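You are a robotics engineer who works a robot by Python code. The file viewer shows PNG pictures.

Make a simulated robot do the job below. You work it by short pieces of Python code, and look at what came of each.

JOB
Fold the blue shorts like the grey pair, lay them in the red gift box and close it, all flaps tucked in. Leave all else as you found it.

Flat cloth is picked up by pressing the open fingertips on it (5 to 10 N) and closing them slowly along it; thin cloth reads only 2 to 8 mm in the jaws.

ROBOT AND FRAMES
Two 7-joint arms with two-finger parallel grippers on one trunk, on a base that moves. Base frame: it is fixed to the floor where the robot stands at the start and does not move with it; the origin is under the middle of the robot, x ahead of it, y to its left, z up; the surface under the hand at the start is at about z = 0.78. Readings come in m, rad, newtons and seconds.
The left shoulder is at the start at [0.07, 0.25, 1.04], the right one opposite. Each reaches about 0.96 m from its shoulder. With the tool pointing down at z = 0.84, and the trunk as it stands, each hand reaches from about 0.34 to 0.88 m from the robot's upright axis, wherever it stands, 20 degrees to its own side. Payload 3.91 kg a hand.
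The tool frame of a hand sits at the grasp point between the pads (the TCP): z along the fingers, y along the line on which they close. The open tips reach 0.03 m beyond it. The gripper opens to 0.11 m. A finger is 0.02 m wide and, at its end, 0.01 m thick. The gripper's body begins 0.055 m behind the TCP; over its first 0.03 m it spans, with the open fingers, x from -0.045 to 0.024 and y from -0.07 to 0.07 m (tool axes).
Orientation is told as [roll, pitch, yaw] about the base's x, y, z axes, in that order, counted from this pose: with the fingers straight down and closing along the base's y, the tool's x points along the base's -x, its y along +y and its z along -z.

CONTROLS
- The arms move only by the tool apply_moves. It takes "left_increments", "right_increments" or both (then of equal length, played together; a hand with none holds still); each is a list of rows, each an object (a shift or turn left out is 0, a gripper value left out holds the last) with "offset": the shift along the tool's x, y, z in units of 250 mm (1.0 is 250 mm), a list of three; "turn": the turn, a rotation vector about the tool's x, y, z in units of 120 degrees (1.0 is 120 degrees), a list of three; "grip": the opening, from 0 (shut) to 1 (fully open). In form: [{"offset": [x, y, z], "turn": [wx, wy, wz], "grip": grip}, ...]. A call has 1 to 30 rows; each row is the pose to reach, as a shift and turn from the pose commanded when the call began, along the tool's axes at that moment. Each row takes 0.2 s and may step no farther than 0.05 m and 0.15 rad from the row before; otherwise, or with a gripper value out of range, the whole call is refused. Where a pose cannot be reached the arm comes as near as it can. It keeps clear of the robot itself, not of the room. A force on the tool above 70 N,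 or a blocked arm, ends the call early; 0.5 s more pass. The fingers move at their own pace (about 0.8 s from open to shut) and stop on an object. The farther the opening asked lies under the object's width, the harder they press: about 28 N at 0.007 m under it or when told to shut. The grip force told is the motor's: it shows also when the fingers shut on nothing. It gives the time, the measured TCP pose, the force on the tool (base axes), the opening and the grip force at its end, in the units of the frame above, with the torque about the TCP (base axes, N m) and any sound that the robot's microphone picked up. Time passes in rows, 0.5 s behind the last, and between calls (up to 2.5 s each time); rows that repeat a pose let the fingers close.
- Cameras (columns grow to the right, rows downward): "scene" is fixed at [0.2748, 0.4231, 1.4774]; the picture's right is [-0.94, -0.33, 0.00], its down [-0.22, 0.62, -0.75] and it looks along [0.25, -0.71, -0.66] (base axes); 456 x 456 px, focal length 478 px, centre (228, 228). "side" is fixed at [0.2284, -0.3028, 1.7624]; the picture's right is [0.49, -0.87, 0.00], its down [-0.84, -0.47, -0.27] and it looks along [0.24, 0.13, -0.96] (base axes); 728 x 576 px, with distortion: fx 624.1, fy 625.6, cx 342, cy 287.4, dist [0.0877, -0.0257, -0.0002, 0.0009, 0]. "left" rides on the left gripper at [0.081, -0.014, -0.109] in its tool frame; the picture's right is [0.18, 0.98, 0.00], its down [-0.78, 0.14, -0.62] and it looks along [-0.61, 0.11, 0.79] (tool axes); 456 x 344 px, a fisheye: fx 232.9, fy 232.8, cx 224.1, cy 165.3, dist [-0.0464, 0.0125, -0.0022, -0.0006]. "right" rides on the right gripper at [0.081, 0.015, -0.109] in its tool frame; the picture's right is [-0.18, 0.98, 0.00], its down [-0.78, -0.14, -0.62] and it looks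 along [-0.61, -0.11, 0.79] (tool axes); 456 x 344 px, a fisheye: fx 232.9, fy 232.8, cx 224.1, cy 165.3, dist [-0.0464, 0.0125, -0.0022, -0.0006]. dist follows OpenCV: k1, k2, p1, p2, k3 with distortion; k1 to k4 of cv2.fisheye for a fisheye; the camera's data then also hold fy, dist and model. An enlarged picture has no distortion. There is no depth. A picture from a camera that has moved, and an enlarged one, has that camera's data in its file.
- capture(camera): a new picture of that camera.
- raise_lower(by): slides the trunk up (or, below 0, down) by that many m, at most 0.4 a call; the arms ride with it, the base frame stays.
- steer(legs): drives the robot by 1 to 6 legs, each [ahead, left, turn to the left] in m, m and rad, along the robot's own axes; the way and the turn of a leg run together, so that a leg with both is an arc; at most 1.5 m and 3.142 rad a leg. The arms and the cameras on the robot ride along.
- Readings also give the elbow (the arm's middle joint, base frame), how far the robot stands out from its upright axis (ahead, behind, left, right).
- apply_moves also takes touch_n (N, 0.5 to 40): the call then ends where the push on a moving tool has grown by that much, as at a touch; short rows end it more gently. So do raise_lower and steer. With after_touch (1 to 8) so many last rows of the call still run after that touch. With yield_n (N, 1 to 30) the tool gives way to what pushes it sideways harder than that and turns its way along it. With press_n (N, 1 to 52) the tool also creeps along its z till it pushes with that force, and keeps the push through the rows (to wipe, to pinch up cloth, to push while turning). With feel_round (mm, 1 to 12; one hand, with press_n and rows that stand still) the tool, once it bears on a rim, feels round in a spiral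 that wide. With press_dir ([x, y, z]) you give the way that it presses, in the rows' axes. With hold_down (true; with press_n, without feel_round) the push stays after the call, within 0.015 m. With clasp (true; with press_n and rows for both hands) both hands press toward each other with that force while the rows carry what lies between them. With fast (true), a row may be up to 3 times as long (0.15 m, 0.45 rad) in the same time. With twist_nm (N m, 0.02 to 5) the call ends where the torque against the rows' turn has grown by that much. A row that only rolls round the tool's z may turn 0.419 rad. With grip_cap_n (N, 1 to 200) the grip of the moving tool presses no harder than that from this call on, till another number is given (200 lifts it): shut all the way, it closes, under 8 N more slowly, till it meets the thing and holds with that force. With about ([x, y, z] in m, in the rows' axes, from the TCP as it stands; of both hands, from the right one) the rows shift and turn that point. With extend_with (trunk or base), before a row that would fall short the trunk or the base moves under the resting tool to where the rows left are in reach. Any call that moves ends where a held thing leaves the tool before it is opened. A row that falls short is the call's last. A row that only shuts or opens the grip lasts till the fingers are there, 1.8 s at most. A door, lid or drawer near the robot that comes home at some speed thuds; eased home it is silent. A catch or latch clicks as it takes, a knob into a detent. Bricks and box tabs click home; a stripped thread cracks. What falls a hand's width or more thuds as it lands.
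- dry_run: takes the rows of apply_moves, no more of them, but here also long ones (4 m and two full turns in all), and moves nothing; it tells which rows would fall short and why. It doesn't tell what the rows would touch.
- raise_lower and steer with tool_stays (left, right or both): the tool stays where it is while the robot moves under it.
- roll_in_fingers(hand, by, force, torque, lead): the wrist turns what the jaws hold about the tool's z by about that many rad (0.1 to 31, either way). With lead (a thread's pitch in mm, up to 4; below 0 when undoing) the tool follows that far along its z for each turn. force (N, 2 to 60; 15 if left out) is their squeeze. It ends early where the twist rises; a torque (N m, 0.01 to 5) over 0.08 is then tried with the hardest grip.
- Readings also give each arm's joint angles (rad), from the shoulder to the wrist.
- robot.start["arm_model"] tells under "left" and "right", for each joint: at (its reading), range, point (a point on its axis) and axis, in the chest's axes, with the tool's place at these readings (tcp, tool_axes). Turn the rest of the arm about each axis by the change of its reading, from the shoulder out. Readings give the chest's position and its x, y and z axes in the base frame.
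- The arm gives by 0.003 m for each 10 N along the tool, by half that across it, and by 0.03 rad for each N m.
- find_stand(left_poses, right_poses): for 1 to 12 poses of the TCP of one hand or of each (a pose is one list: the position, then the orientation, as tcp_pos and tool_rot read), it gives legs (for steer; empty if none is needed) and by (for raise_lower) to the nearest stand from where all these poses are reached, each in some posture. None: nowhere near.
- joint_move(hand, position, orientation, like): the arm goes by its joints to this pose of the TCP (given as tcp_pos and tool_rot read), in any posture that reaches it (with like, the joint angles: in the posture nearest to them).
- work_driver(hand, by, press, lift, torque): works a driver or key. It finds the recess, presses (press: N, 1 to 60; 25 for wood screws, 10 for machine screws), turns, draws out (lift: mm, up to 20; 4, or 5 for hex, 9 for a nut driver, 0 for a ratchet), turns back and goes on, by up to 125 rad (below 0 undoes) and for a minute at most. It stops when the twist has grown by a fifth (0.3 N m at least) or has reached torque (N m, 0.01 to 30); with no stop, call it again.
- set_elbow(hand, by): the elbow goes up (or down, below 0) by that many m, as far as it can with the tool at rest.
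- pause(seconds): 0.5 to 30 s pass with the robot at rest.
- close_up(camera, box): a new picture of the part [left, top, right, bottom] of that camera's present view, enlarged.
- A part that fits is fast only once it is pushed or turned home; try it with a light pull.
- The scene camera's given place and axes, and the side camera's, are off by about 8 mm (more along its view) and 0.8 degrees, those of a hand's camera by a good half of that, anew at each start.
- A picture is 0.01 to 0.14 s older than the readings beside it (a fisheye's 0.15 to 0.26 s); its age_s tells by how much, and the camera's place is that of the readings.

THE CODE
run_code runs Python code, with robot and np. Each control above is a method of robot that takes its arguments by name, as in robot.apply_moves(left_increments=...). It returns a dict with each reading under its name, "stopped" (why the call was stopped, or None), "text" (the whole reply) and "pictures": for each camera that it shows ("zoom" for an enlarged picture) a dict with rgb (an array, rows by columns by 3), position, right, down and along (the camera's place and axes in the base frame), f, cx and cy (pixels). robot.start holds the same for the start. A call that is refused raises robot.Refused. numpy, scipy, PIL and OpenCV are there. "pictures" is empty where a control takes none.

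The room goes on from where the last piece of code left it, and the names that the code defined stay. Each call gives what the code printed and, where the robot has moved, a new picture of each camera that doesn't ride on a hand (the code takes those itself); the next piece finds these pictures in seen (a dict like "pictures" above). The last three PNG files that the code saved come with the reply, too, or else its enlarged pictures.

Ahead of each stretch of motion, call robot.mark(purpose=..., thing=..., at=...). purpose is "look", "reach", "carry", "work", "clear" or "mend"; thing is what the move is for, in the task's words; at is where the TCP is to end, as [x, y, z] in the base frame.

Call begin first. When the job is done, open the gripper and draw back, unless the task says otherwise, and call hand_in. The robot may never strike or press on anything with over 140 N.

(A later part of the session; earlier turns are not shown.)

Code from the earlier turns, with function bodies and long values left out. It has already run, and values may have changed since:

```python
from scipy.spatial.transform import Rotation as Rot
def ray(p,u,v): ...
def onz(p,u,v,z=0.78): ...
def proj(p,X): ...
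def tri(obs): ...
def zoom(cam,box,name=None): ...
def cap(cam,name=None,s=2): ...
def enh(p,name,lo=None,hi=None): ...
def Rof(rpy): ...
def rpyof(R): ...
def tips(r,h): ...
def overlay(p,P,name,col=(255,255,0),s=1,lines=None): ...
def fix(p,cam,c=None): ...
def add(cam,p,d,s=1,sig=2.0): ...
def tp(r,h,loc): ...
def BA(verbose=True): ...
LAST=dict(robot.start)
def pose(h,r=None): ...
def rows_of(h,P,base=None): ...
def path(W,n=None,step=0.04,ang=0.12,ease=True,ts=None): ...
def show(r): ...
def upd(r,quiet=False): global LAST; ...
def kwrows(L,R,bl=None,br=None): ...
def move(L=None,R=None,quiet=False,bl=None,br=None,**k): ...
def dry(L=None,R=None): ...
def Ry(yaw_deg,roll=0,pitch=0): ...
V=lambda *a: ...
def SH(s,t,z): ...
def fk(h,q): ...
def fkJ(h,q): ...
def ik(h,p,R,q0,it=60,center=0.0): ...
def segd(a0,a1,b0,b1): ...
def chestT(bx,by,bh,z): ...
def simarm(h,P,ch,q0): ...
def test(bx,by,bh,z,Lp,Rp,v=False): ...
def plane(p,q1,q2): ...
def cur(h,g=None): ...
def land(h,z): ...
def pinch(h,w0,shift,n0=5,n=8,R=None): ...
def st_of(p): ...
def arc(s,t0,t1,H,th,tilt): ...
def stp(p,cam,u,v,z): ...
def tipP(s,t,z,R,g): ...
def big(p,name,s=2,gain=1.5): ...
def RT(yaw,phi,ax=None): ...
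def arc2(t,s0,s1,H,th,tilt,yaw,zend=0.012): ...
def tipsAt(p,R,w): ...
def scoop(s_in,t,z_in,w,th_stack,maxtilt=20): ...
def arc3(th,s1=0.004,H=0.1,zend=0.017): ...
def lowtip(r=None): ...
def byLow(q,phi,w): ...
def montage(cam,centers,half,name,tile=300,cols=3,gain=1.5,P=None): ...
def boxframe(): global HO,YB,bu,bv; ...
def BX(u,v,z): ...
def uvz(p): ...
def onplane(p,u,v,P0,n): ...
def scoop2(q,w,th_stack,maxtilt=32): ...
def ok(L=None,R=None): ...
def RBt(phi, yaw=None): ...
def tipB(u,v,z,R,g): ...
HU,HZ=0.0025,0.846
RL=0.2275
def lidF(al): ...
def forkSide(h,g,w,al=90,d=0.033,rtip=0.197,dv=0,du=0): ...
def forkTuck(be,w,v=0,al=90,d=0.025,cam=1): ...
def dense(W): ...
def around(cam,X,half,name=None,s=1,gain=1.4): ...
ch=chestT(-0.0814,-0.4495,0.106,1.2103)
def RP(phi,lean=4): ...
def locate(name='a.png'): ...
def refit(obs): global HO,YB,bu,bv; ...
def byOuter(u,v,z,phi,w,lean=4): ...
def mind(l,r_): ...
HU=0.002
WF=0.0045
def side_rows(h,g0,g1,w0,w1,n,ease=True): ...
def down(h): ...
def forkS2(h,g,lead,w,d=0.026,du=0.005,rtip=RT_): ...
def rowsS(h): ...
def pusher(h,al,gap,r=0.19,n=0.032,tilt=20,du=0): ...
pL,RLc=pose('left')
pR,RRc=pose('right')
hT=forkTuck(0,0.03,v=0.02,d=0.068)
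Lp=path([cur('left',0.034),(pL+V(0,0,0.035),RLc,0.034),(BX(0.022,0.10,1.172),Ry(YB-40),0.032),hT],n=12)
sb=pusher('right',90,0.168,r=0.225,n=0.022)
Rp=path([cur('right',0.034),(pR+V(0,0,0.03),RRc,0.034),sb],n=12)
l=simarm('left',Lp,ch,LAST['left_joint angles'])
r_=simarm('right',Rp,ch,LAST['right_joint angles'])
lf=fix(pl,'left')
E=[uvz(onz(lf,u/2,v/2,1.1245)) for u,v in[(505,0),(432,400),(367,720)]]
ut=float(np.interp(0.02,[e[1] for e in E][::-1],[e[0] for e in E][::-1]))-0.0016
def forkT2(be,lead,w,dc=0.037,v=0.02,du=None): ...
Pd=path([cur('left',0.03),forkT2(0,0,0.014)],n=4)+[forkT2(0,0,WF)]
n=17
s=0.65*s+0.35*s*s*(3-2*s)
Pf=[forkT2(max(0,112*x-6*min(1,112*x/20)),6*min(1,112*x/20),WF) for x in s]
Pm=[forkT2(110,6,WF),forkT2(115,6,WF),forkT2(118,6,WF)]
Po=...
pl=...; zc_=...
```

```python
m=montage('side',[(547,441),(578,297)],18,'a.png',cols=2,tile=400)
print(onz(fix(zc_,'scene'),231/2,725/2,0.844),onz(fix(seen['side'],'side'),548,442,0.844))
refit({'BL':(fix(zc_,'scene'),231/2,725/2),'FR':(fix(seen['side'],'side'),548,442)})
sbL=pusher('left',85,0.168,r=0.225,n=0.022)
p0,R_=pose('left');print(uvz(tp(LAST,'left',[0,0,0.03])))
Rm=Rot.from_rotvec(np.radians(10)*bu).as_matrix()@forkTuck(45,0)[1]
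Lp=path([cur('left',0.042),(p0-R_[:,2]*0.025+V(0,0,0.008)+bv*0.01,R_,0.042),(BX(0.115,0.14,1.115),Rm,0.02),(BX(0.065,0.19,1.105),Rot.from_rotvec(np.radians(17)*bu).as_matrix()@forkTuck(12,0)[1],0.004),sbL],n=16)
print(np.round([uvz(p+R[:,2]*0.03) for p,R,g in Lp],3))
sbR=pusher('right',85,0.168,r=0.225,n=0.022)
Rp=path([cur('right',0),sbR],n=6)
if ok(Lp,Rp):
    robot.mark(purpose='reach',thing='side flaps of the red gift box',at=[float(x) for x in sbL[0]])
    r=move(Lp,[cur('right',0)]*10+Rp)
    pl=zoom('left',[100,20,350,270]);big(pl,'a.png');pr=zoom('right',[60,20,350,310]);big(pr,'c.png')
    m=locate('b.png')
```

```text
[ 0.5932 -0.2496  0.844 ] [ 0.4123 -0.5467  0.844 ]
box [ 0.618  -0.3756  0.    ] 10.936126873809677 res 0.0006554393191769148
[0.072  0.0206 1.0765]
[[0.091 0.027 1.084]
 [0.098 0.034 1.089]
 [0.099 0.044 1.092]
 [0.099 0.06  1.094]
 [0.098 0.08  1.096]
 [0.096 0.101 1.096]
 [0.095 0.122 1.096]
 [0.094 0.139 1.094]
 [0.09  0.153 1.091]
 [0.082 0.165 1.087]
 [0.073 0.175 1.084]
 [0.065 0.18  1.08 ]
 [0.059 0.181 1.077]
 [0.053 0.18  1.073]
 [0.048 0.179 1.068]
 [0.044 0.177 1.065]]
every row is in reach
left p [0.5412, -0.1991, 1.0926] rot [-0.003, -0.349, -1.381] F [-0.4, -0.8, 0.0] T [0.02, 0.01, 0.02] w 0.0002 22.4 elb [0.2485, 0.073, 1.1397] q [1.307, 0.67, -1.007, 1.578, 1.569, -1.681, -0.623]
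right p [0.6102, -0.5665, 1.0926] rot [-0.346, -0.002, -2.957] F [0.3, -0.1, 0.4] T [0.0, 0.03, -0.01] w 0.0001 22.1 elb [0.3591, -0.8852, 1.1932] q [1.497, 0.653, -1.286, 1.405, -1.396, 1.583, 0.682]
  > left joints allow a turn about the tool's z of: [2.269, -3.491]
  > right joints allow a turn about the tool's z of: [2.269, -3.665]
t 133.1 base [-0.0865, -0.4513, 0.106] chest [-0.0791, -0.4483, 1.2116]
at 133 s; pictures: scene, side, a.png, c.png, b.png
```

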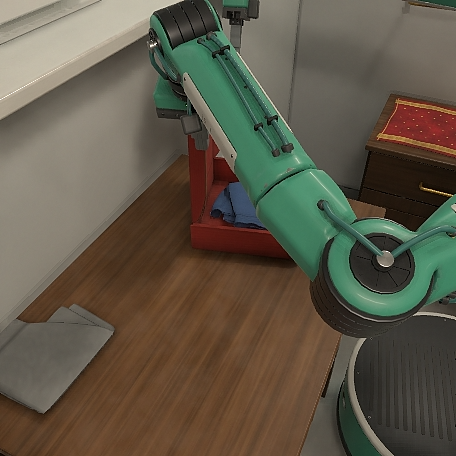

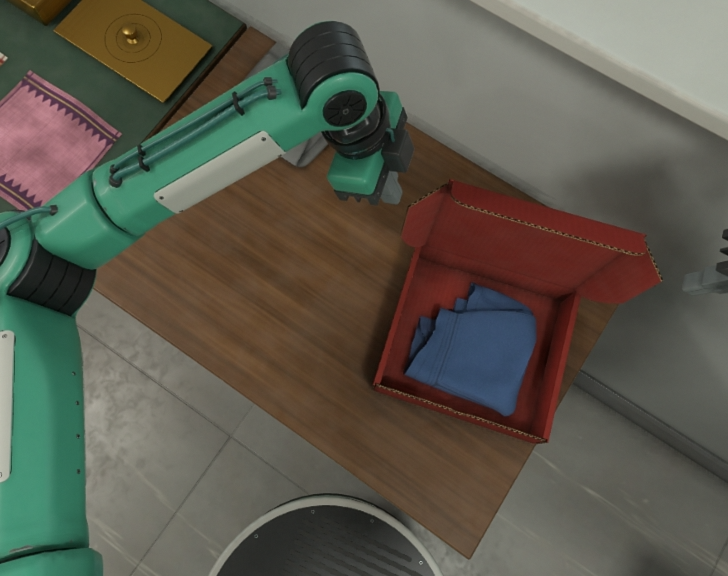

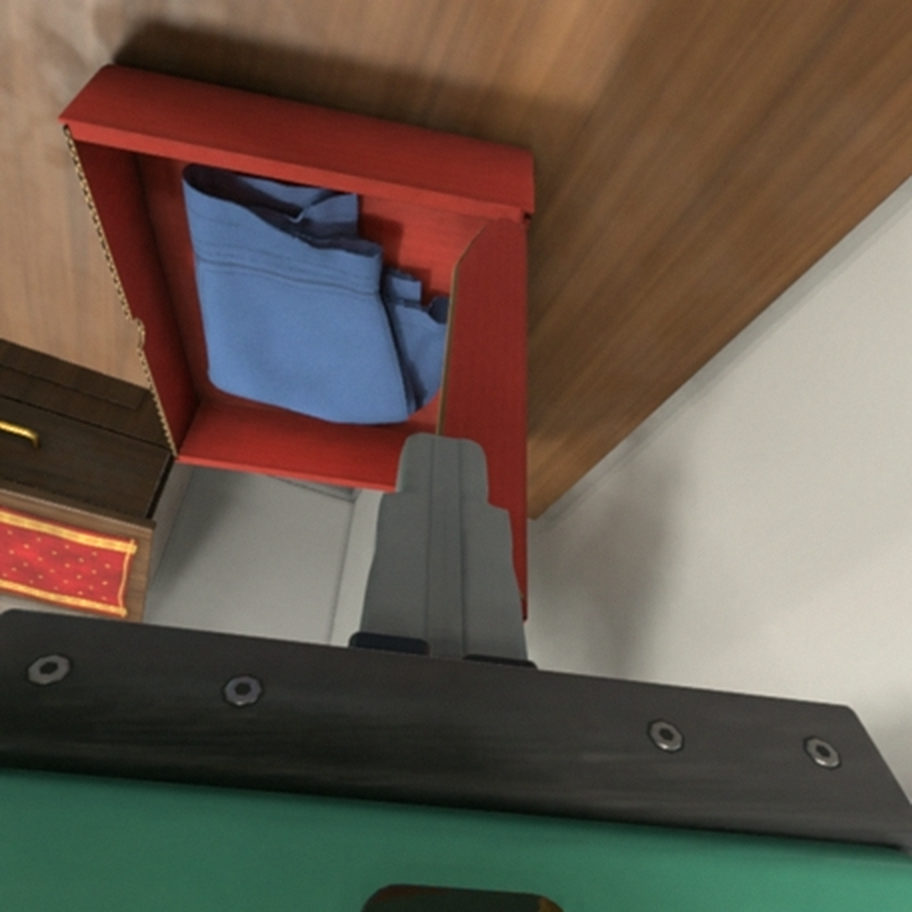

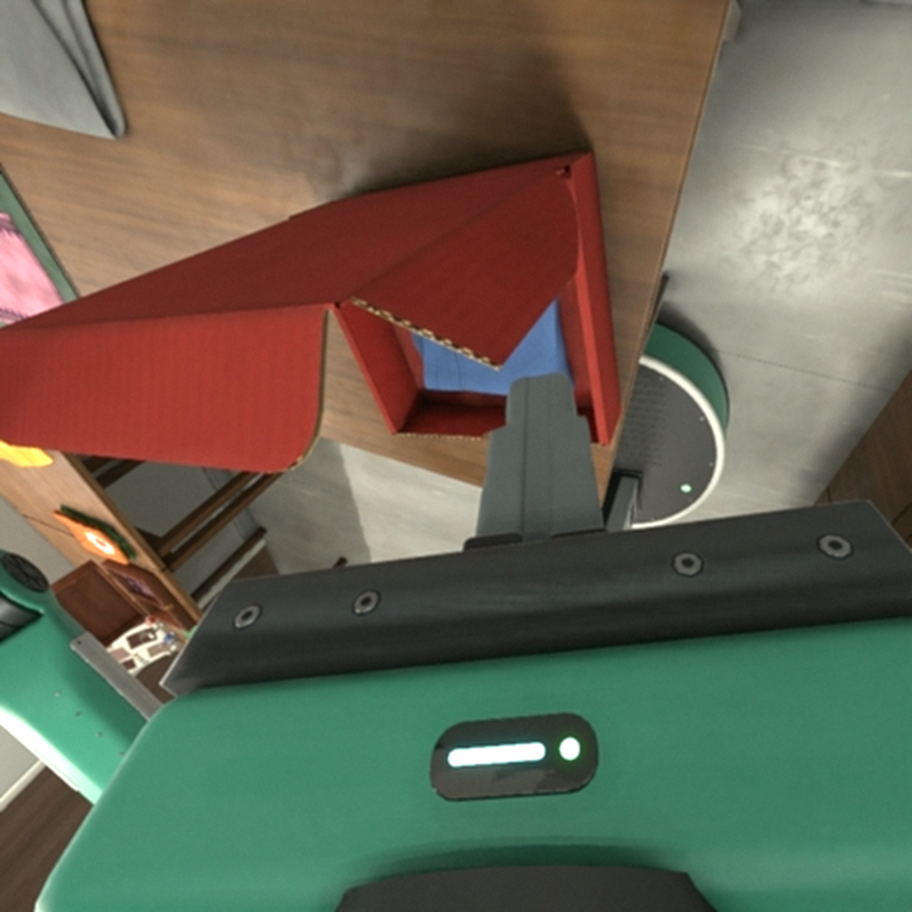

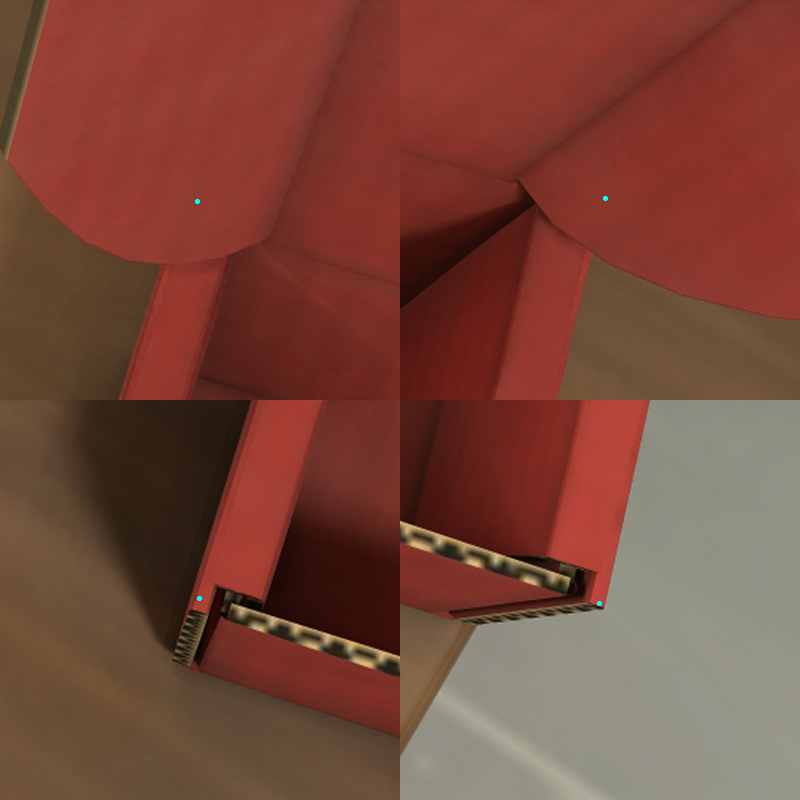

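```python
refit({k:(fix(m[i],'side'),*q) for i,k,q in[(2,'FL',(189,611)),(3,'FR',(605,608))]})
print('wall outer edge L',uvz(onz(fix(m[0],'side'),160,268,0.844)),'R',uvz(onz(fix(m[1],'side'),590,255,0.844)),'hingeL',uvz(onz(fix(m[0],'side'),267,240,0.847)),'hingeR',uvz(onz(fix(m[1],'side'),519,180,0.847)))
mm=montage('side',[(452,183),(645,237),(409,205),(660,279),(470,205),(625,252)],14,'a.png',cols=3,tile=300)
lf=fix(pl,'left');rf=fix(pr,'right')
print('L cam: FL',uvz(onz(lf,59/2,119/2,0.844)),'BL',uvz(onz(lf,535/2,213/2,0.844)),'FR',uvz(onz(lf,175/2,462/2,0.844)))
print('R cam: FR',uvz(onz(rf,607/2,444/2,0.844)),'FL',uvz(onz(rf,391/2,434/2,0.844)),'crease',uvz(onz(rf,338/2,304/2,1.0735)),'tip',uvz(onz(rf,499/2,367/2,1.048)))
```

```text
box [ 0.6165 -0.3743  0.    ] 11.311440534173776 res 0.0002734560381887352
wall outer edge L [0.0096 0.1298 0.844 ] R [ 0.0086 -0.1302  0.844 ] hingeL [0.0018 0.1162 0.847 ] hingeR [ 0.002  -0.1174  0.847 ]
L cam: FL [0.2375 0.1243 0.844 ] BL [-0.0008  0.1243  0.844 ] FR [ 0.2379 -0.1383  0.844 ]
R cam: FR [ 0.2337 -0.1278  0.844 ] FL [0.2366 0.1331 0.844 ] crease [ 0.0014 -0.119   1.0735] tip [ 0.0387 -0.1561  1.048 ]
at 133 s; pictures: a.png
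```

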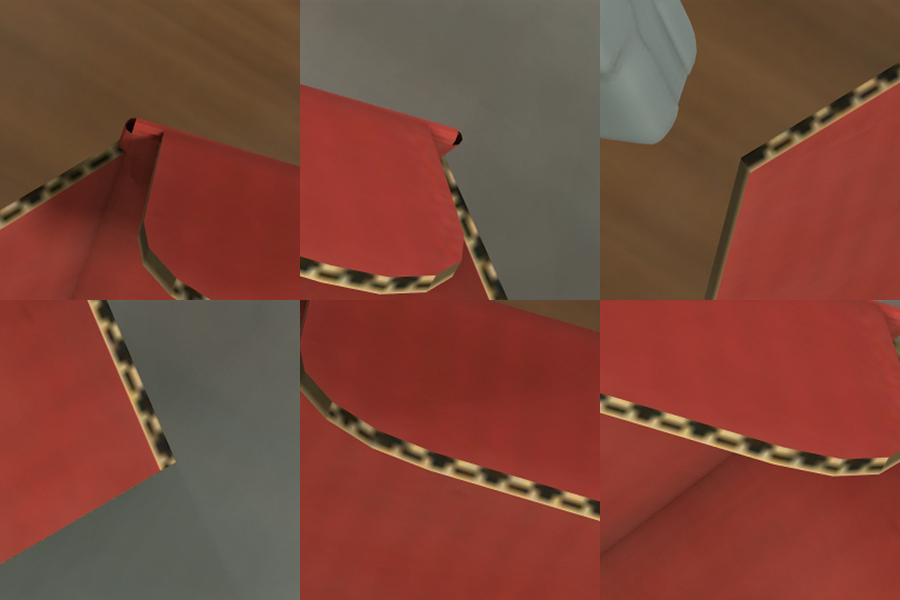

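```python
f_=lambda i,q,zz: uvz(onz(fix(mm[i],'side'),*q,zz))
cl=f_(0,(131,126),1.0735);cr=f_(1,(458,138),1.0735);tl=f_(2,(745,164),1.049);tr=f_(3,(168,467),1.049);print(cl,cr,tl,tr)
print('gamma',np.degrees(np.arctan2(tl[0]-cl[0],tl[1]-cl[1])),np.degrees(np.arctan2(tr[0]-cr[0],cr[1]-tr[1])))
def tuckangle(p,q,cu,cz,al=90):
    o,d=ray(p,*q);o2=uvz(o);d2=V(d@bu,d@bv,d[2]);ts=np.linspace(0.05,1.2,11501);Pp=o2+ts[:,None]*d2
    e=np.hypot(Pp[:,0]-cu,Pp[:,2]-cz)-0.051;i=np.where(np.sign(e[1:])!=np.sign(e[:-1]))[0]
    return [(round(float(np.degrees(np.arctan2(Pp[j,0]-cu,Pp[j,2]-cz))-(90-al)),1),Pp[j].round(4)) for j in i]
print(tuckangle(fix(mm[4],'side'),(540,494),cl[0],1.0735))
print('left tip in side cam',proj(fix(mm[2],'side'),tips(LAST,'left')).round(0).tolist())
GAP=0.1165
def lower(h,a0,a1,n,gap=GAP):
    s=np.arange(1,n+1)/n;s=0.55*s+0.45*s*s*(3-2*s);return [pusher(h,a0+(a1-a0)*x,gap) for x in s]
def pushin(h):
    return path([cur(h,0),pusher(h,90,0.158,r=0.196,n=0.02),pusher(h,90,0.138,n=0.027),pusher(h,90,GAP)],n=8)
ok(pushin('left')+lower('left',90,16,14),pushin('right')+lower('right',90,16,14))
for h in('left','right'):
    x=simarm(h,pushin(h)+lower(h,90,16,14),ch,LAST[h+'_joint angles'])[-1];print(x[0].round(2),x[2][1:3].round(2))
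```

```text
[0.0025 0.1166 1.0735] [ 0.0027 -0.1182  1.0735] [0.0402 0.1549 1.049 ] [ 0.0411 -0.1554  1.049 ]
gamma 44.519276204036515 45.90827253788999
[(54.2, array([0.0439, 0.0734, 1.1034])), (177.6, array([0.0046, 0.0653, 1.0226]))]
left tip in side cam [[682.0, 89.0], [560.0, 72.0], [663.0, 147.0], [540.0, 129.0], [683.0, 88.0], [560.0, 71.0], [702.0, 30.0], [580.0, 14.0]]
every row is in reach
[ 0.93  0.75 -1.18  1.99  1.25 -1.36 -0.36] [[ 0.18  0.09  1.03]
 [ 0.39 -0.21  1.07]]
[ 1.16  0.82 -1.43  1.89 -1.67  1.22  0.92] [[ 0.3  -0.94  1.1 ]
 [ 0.47 -0.61  1.07]]
at 133 s; pictures: scene, side
```

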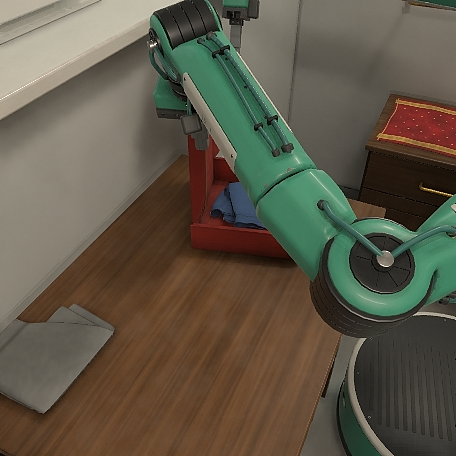

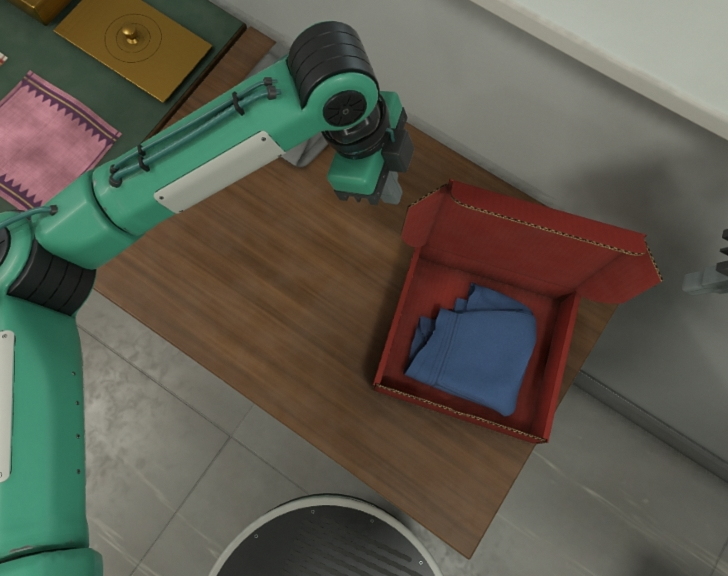

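```python
NP=0.034
def pushin(h):
    return path([cur(h,0),pusher(h,90,0.163,r=0.196,n=0.023,du=0.0005),pusher(h,90,0.148,n=0.0225,du=0.0005),pusher(h,90,0.134,n=0.030,du=0.0005),pusher(h,90,GAP+0.001,n=NP,du=0.0005)],n=10)
Lp=pushin('left');Rp=pushin('right')
robot.mark(purpose='work',thing='side flaps of the red gift box',at=[float(x) for x in Lp[-1][0]])
r=move(Lp,Rp)
pl=zoom('left',[100,20,350,270]);big(pl,'a.png');pr=zoom('right',[100,20,350,270]);big(pr,'c.png')
z=zoom('side',[370,160,690,450]);big(z,'b.png',1,1.3)
```

```text
left p [0.5538, -0.2468, 1.0621] rot [0.005, -0.345, -1.376] F [-0.1, 3.6, 0.1] T [0.13, 0.01, -0.01] w 0.0002 21.3 elb [0.2686, 0.0451, 1.1259] q [1.292, 0.585, -1.061, 1.555, 1.506, -1.616, -0.574]
right p [0.6093, -0.5177, 1.0619] rot [-0.344, 0.0, -2.948] F [1.0, -3.6, 0.3] T [-0.12, -0.05, 0.0] w 0.0001 21.3 elb [0.3778, -0.8567, 1.1791] q [1.463, 0.571, -1.309, 1.393, -1.44, 1.522, 0.723]
  > left joints allow a turn about the tool's z of: [2.269, -3.491]
  > right joints allow a turn about the tool's z of: [2.269, -3.665]
t 135.5 base [-0.0864, -0.4513, 0.106] chest [-0.0789, -0.4499, 1.2101]
at 136 s; pictures: scene, side, a.png, c.png, b.png
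```

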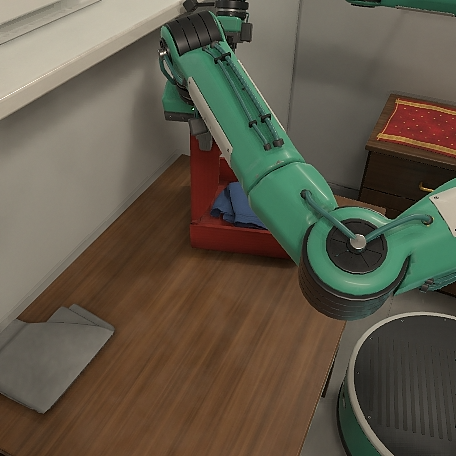

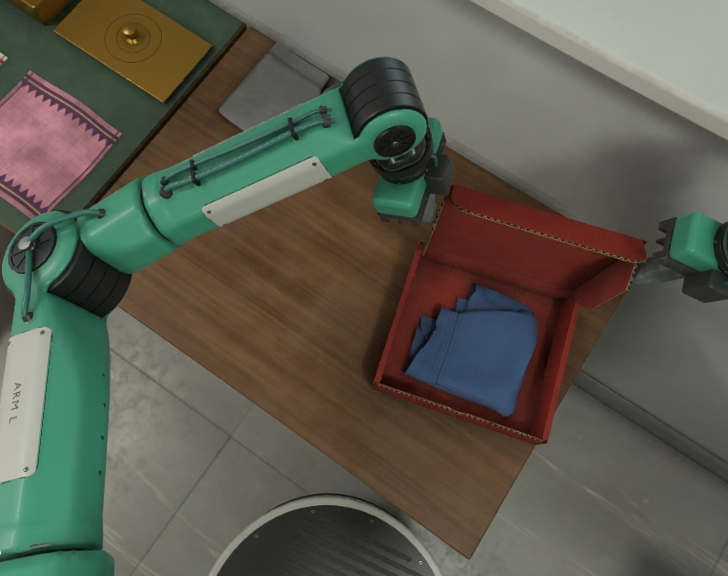

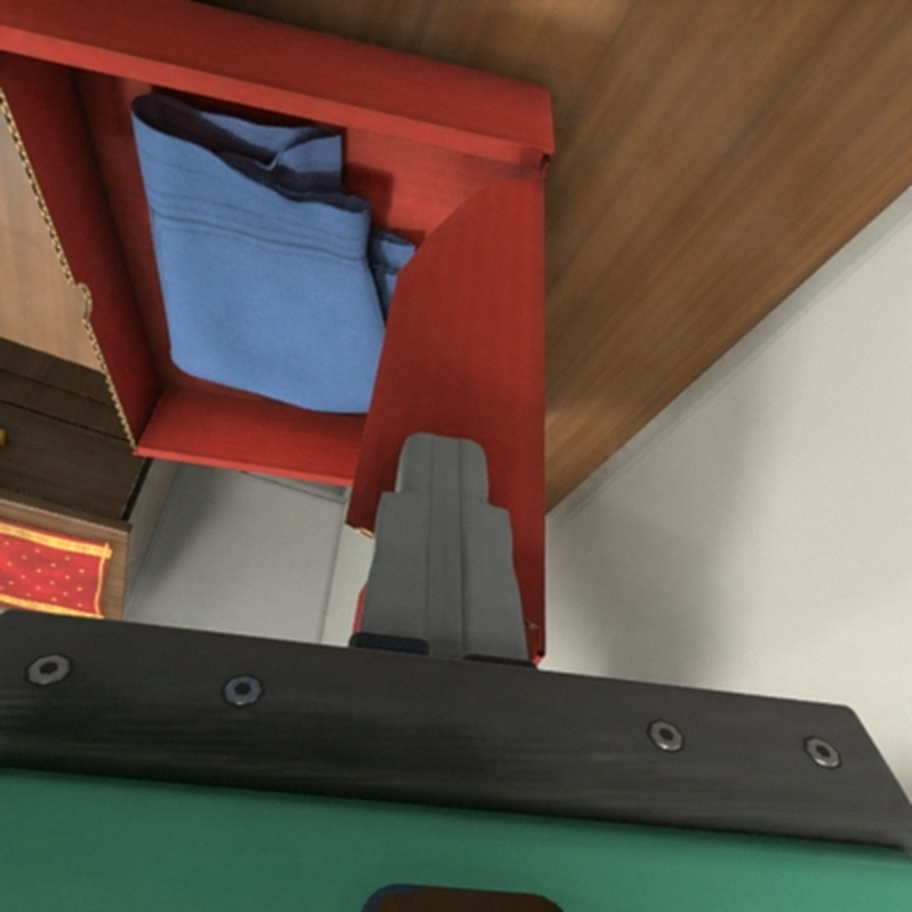

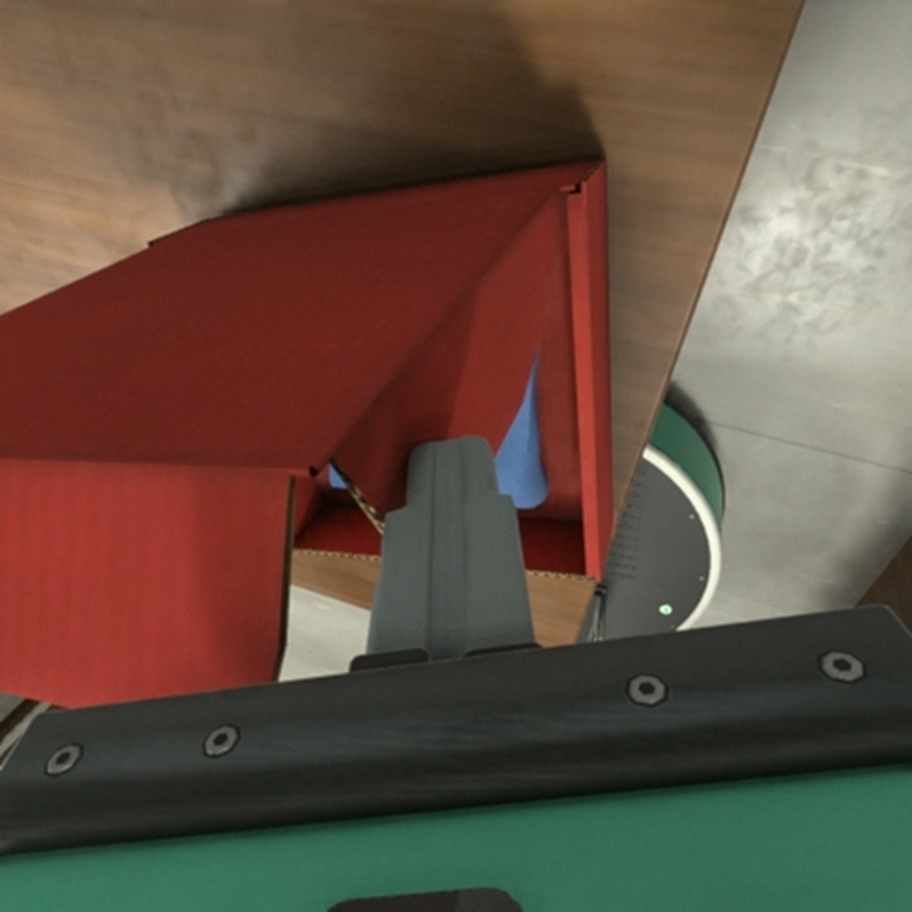

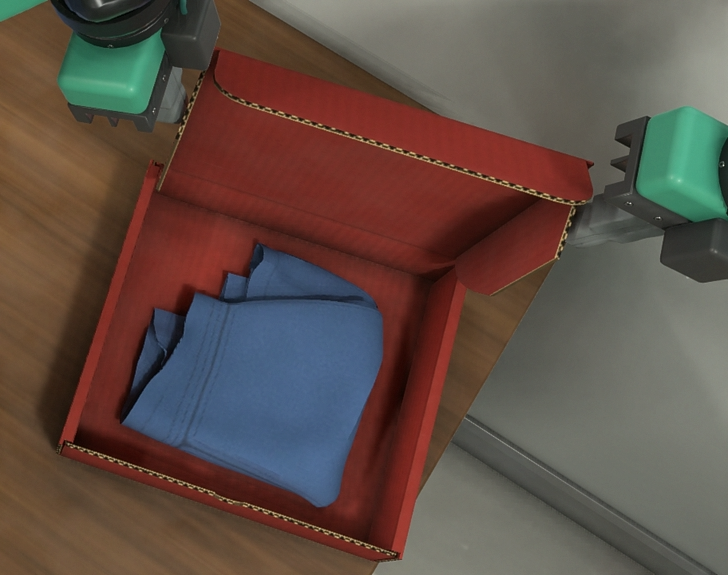

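```python
mm=montage('side',[(453,186),(644,241),(432,225),(631,285),(424,252),(595,305)],14,'a.png',cols=3,tile=300)
zf=fix(z,'side')
for k,q,zz in[('creaseL',(218,50),1.0735),('creaseR',(593,163),1.0735),('tipL',(178,139),1.049),('tipR',(558,258),1.049),('kinkL',(161,189),0.943),('kinkR',(492,295),0.943)]: print(k,uvz(onz(zf,*q,zz)))
```

```text
creaseL [0.0077 0.1107 1.0735]
creaseR [ 0.0099 -0.1201  1.0735]
tipL [0.0608 0.1176 1.049 ]
tipR [ 0.0641 -0.1201  1.049 ]
kinkL [0.0554 0.1157 0.943 ]
kinkR [ 0.0595 -0.1203  0.943 ]
at 136 s; pictures: a.png
```

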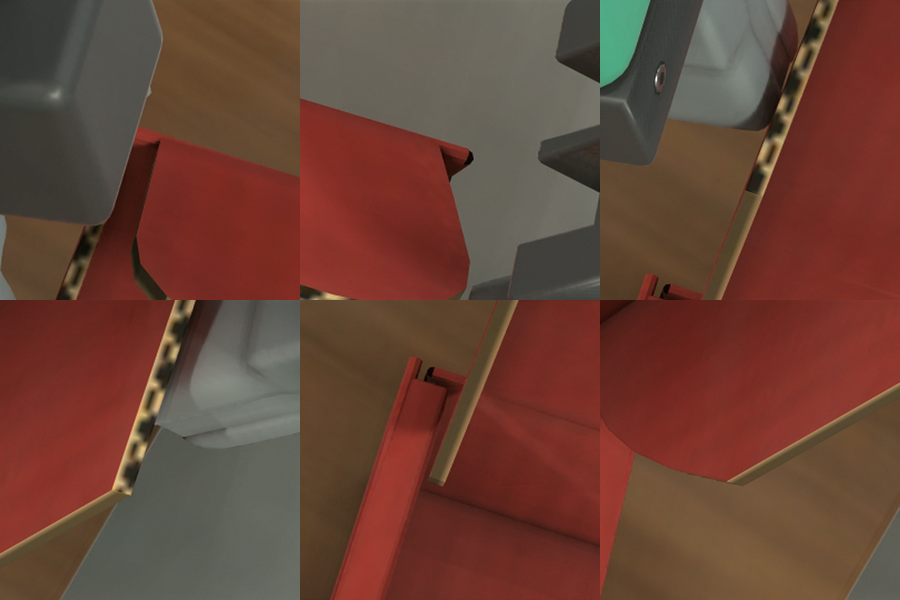

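```python
cr=f_(1,(468,158),1.0735);tl=f_(2,(753,192),1.0475);tr=f_(3,(123,491),1.0475);kl=f_(4,(437,483),0.9415);kr=f_(5,(738,484),0.9415);print(cr,tl,tr,kl,kr,tl[1]-tr[1],kl[1]-kr[1])
print('BL',f_(4,(411,357),0.844))
GAP=0.1155;A0_=88.3;NP0=0.029;VOFF=-0.0008
def push2(h,al,du=0.0005,gap=None):
    p,R,g=pusher(h,al,GAP if gap is None else gap,r=0.191,n=NP0,du=du);return (p+bv*VOFF,R,g)
for h in('left','right'): print(uvz(pose(h)[0]),uvz(push2(h,A0_)[0]))
n=9;s=np.arange(1,n+1)/n;s=0.55*s+0.45*s*s*(3-2*s);als=A0_+(48-A0_)*s
Lp=[push2('left',A0_)]+[push2('left',x) for x in als];Rp=[push2('right',A0_)]+[push2('right',x) for x in als]
robot.mark(purpose='work',thing='lid of the red gift box',at=[float(x) for x in Lp[-1][0]])
r=move(Lp,Rp)
pl=zoom('left',[100,20,350,270]);big(pl,'a.png');pr=zoom('right',[100,20,350,270]);big(pr,'c.png')
z=zoom('side',[350,200,670,470]);big(z,'b.png',1,1.3)
```

```text
[ 0.0106 -0.12    1.0735] [0.0604 0.1181 1.0475] [ 0.0637 -0.1202  1.0475] [0.0566 0.1178 0.9415] [ 0.0593 -0.121   0.9415] 0.23827413458399088 0.2387973574427356
BL [-0.0034  0.1271  0.844 ]
[0.0365 0.1373 1.0621] [0.0372 0.1344 1.0608]
[ 0.0352 -0.1392  1.0619] [ 0.0372 -0.136   1.0608]
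left p [0.4402, -0.2714, 0.9932] rot [-0.005, -0.352, -1.372] F [-1.1, 2.6, 0.2] T [0.08, -0.01, 0.01] w 0.0002 21.7 elb [0.2158, 0.084, 1.0814] q [1.117, 0.723, -1.098, 1.946, 1.433, -1.506, -0.354]
right p [0.4928, -0.5377, 0.9938] rot [-0.357, -0.002, -2.943] F [1.0, -3.8, 2.6] T [-0.06, 0.01, -0.02] w 0.0001 21.8 elb [0.3271, -0.9238, 1.1425] q [1.319, 0.775, -1.333, 1.826, -1.517, 1.388, 0.916]
  > left joints allow a turn about the tool's z of: [2.618, -3.316]
  > right joints allow a turn about the tool's z of: [2.094, -3.84]
t 138.0 base [-0.0865, -0.4513, 0.106] chest [-0.0808, -0.449, 1.2099]
at 138 s; pictures: scene, side, a.png, c.png, b.png
```

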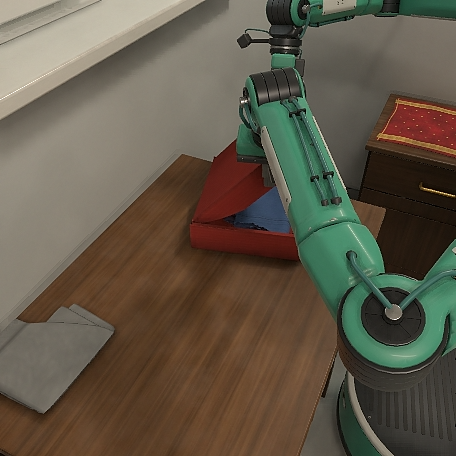

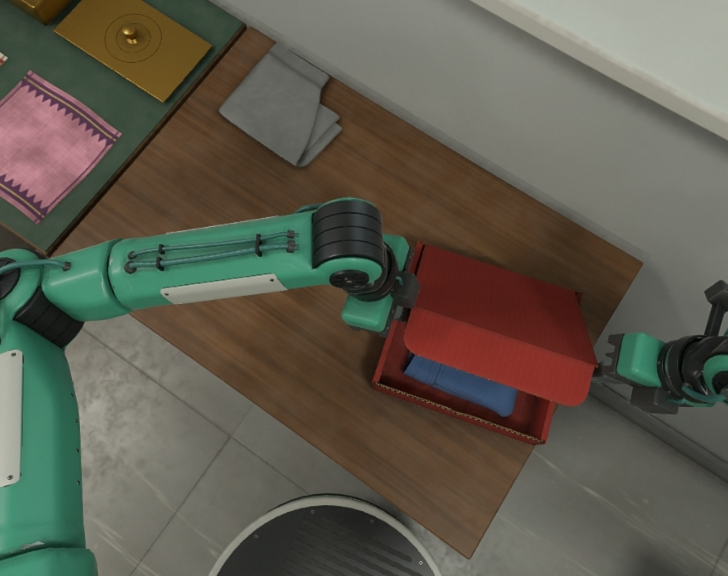

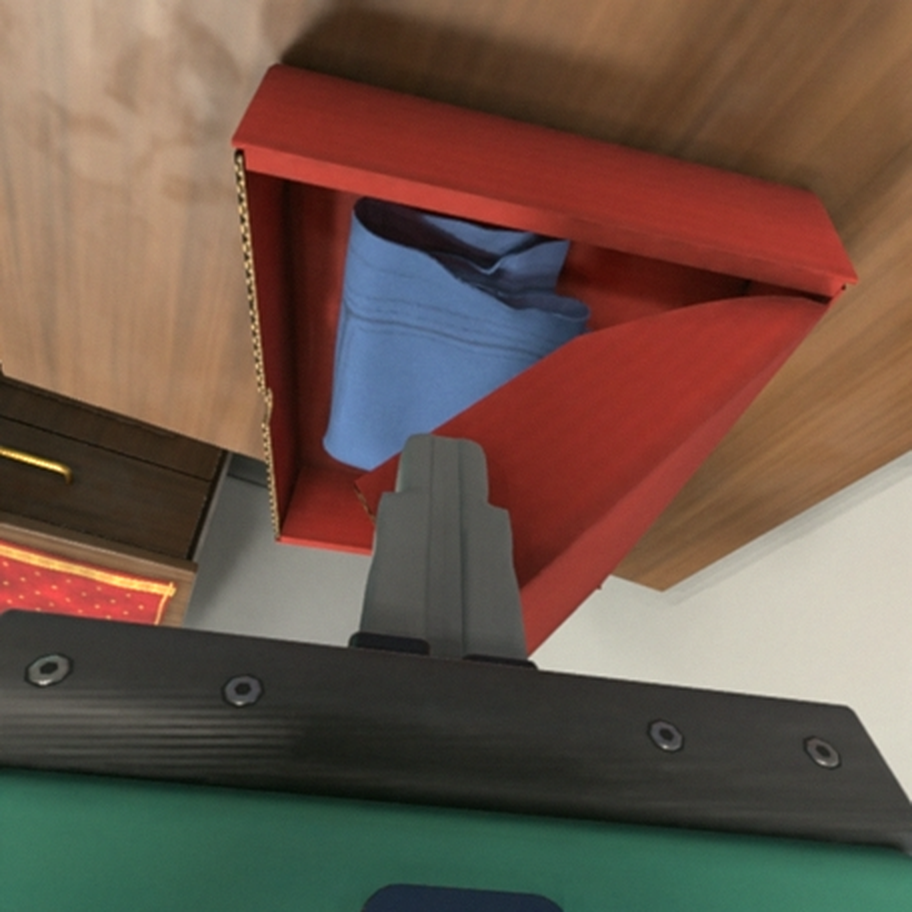

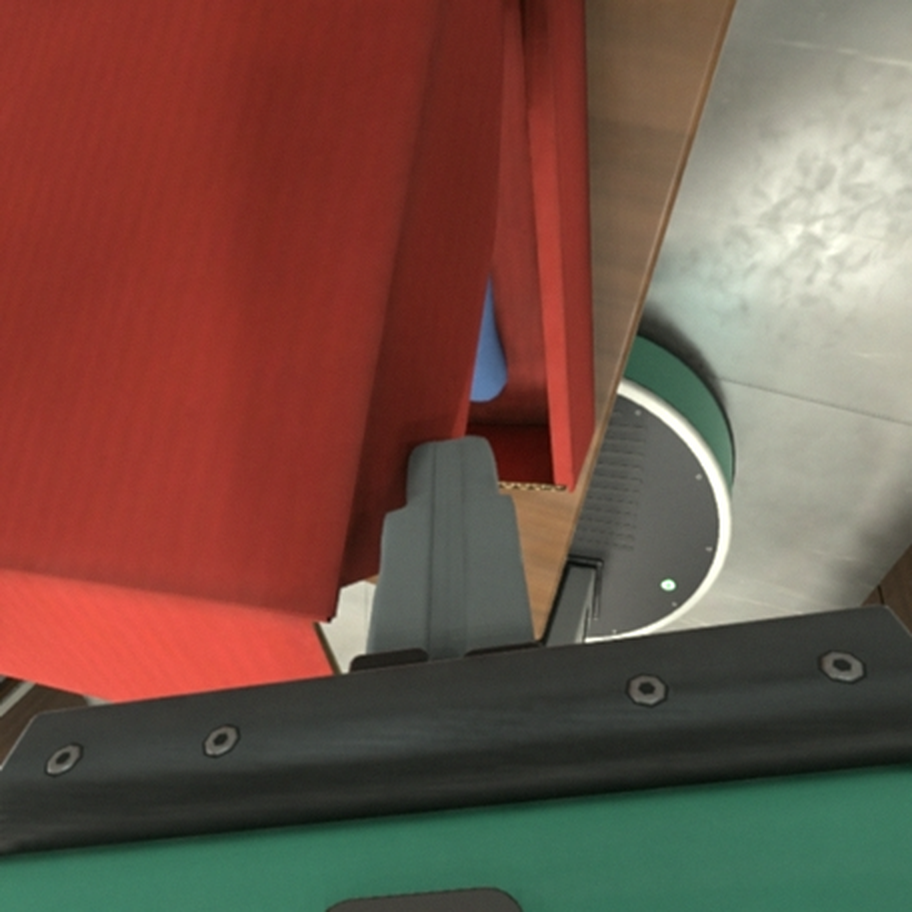

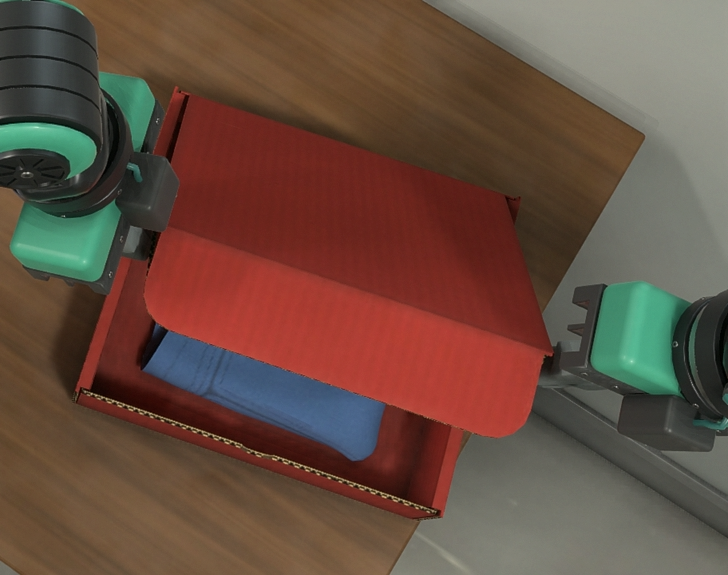

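```python
m=locate('a.png')
zf=fix(z,'side')
def lidangle(p,q,rad=RL):
    o,d=ray(p,*q);o2=uvz(o);d2=V(d@bu,d@bv,d[2]);ts=np.linspace(0.05,1.2,11501);Pp=o2+ts[:,None]*d2
    e=np.hypot(Pp[:,0]-HU,Pp[:,2]-HZ)-rad;i=np.where(np.sign(e[1:])!=np.sign(e[:-1]))[0]
    return [(round(float(np.degrees(np.arctan2(Pp[j,2]-HZ,Pp[j,0]-HU))),1),Pp[j].round(4)) for j in i]
print(lidangle(zf,(552,353)))
lf=fix(pl,'left');rf=fix(pr,'right')
print('R crease tri',uvz(tri([(zf,552,353),(rf,332/2,618/2)])[0]))
for k,q in[('tip',(355,485)),('kink',(580,337)),('root',(830,300))]: 
    X=uvz(onplane(lf,q[0]/2,q[1]/2,BX(0,0.1135,0),bv));print(k,X,np.hypot(X[0]-HU,X[2]-HZ),np.degrees(np.arctan2(X[2]-HZ,X[0]-HU)))
for h in('left','right'): print(h,np.round([uvz(t) for t in tips(LAST,h)],4).tolist())
```

```text
[(48.0, array([ 0.1542, -0.1165,  1.0151]))]
R crease tri [ 0.1558 -0.116   1.0185]
tip [0.1747 0.1135 0.9676] 0.21120261700862963 35.1622457390513
kink [0.1078 0.1135 0.8895] 0.11440011325525327 22.356046342488536
root [-0.002   0.1135  0.8369] 0.00993451912896438 -113.99562320656833
left [[0.153, 0.1157, 0.9685], [0.153, 0.1345, 0.9616], [0.163, 0.1157, 0.9685], [0.163, 0.1345, 0.9616], [0.1528, 0.1157, 0.9685], [0.1528, 0.1345, 0.9616], [0.1428, 0.1157, 0.9684], [0.1428, 0.1345, 0.9615]]
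right [[0.1635, -0.1255, 0.9657], [0.1435, -0.1255, 0.9657], [0.1635, -0.1161, 0.9692], [0.1435, -0.1161, 0.9692], [0.1635, -0.1256, 0.9657], [0.1435, -0.1255, 0.9657], [0.1635, -0.1349, 0.9622], [0.1435, -0.1349, 0.9622]]
at 138 s; pictures: a.png
```

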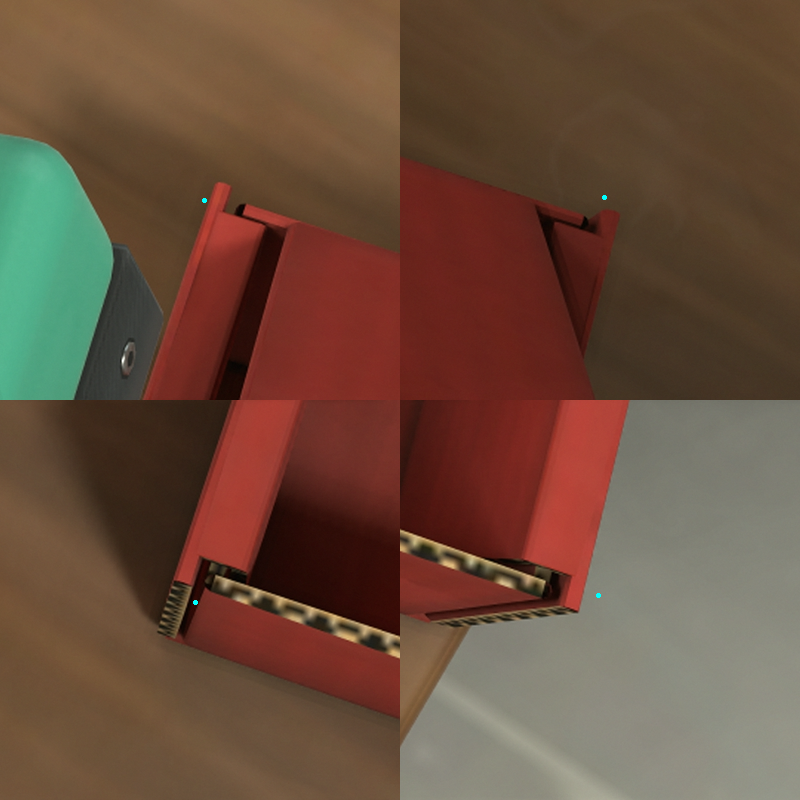

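```python
refit({k:(fix(m[i],'side'),*q) for i,k,q in[(0,'BL',(218,183)),(1,'BR',(619,212)),(2,'FL',(173,581)),(3,'FR',(579,611))]})
def swing(h,dal,n,squeeze=0.0008):
    p,R=pose(h);sg=1 if h=='left' else -1;c=p+R[:,2]*0.03+V(0,0,0.0034);H0=BX(HU,0,HZ)
    s=np.arange(1,n+1)/n;s=0.55*s+0.45*s*s*(3-2*s)
    return [(p+(H0+Rot.from_rotvec(np.radians(dal*x)*(-bv)).apply(c-H0)-c)-sg*bv*squeeze,R,0) for x in s]
Lp=swing('left',34.5,9);Rp=swing('right',34.5,9);print(uvz(Lp[-1][0]+Lp[-1][1][:,2]*0.03),uvz(Rp[-1][0]+Rp[-1][1][:,2]*0.03))
if uvz(Lp[-1][0])[0]>0.17 and tipsAt(*Lp[-1])[:,2].min()>0.85:
    robot.mark(purpose='work',thing='lid of the red gift box',at=[float(x) for x in Lp[-1][0]])
    r=move(Lp,Rp)
    pl=zoom('left',[60,20,350,310]);big(pl,'a.png');pr=zoom('right',[100,20,350,270]);big(pr,'c.png')
    z=zoom('side',[350,220,650,490]);big(z,'b.png',1,1.3)
```

```text
box [ 0.617  -0.3758  0.    ] 10.238504970153942 res 0.0008893669301046625
[0.1978 0.1231 0.8566] [ 0.1948 -0.1259  0.8595]
left p [0.3996, -0.2799, 0.8845] rot [-0.005, -0.352, -1.372] F [-0.7, 2.2, -0.3] T [0.11, 0.03, -0.01] w 0.0002 22.2 elb [0.1793, 0.0926, 1.0326] q [0.927, 0.754, -1.187, 2.004, 1.243, -1.349, -0.349]
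right p [0.4507, -0.5454, 0.888] rot [-0.357, -0.002, -2.942] F [1.6, -3.3, 1.8] T [-0.07, -0.02, 0.01] w 0.0001 22.1 elb [0.302, -0.9403, 1.0968] q [1.161, 0.82, -1.433, 1.904, -1.677, 1.215, 0.932]
  > left joints allow a turn about the tool's z of: [2.618, -3.665]
  > right joints allow a turn about the tool's z of: [2.094, -3.84]
t 140.1 base [-0.0865, -0.4513, 0.106] chest [-0.0817, -0.4498, 1.2099]
at 140 s; pictures: scene, side, a.png, c.png, b.png
```

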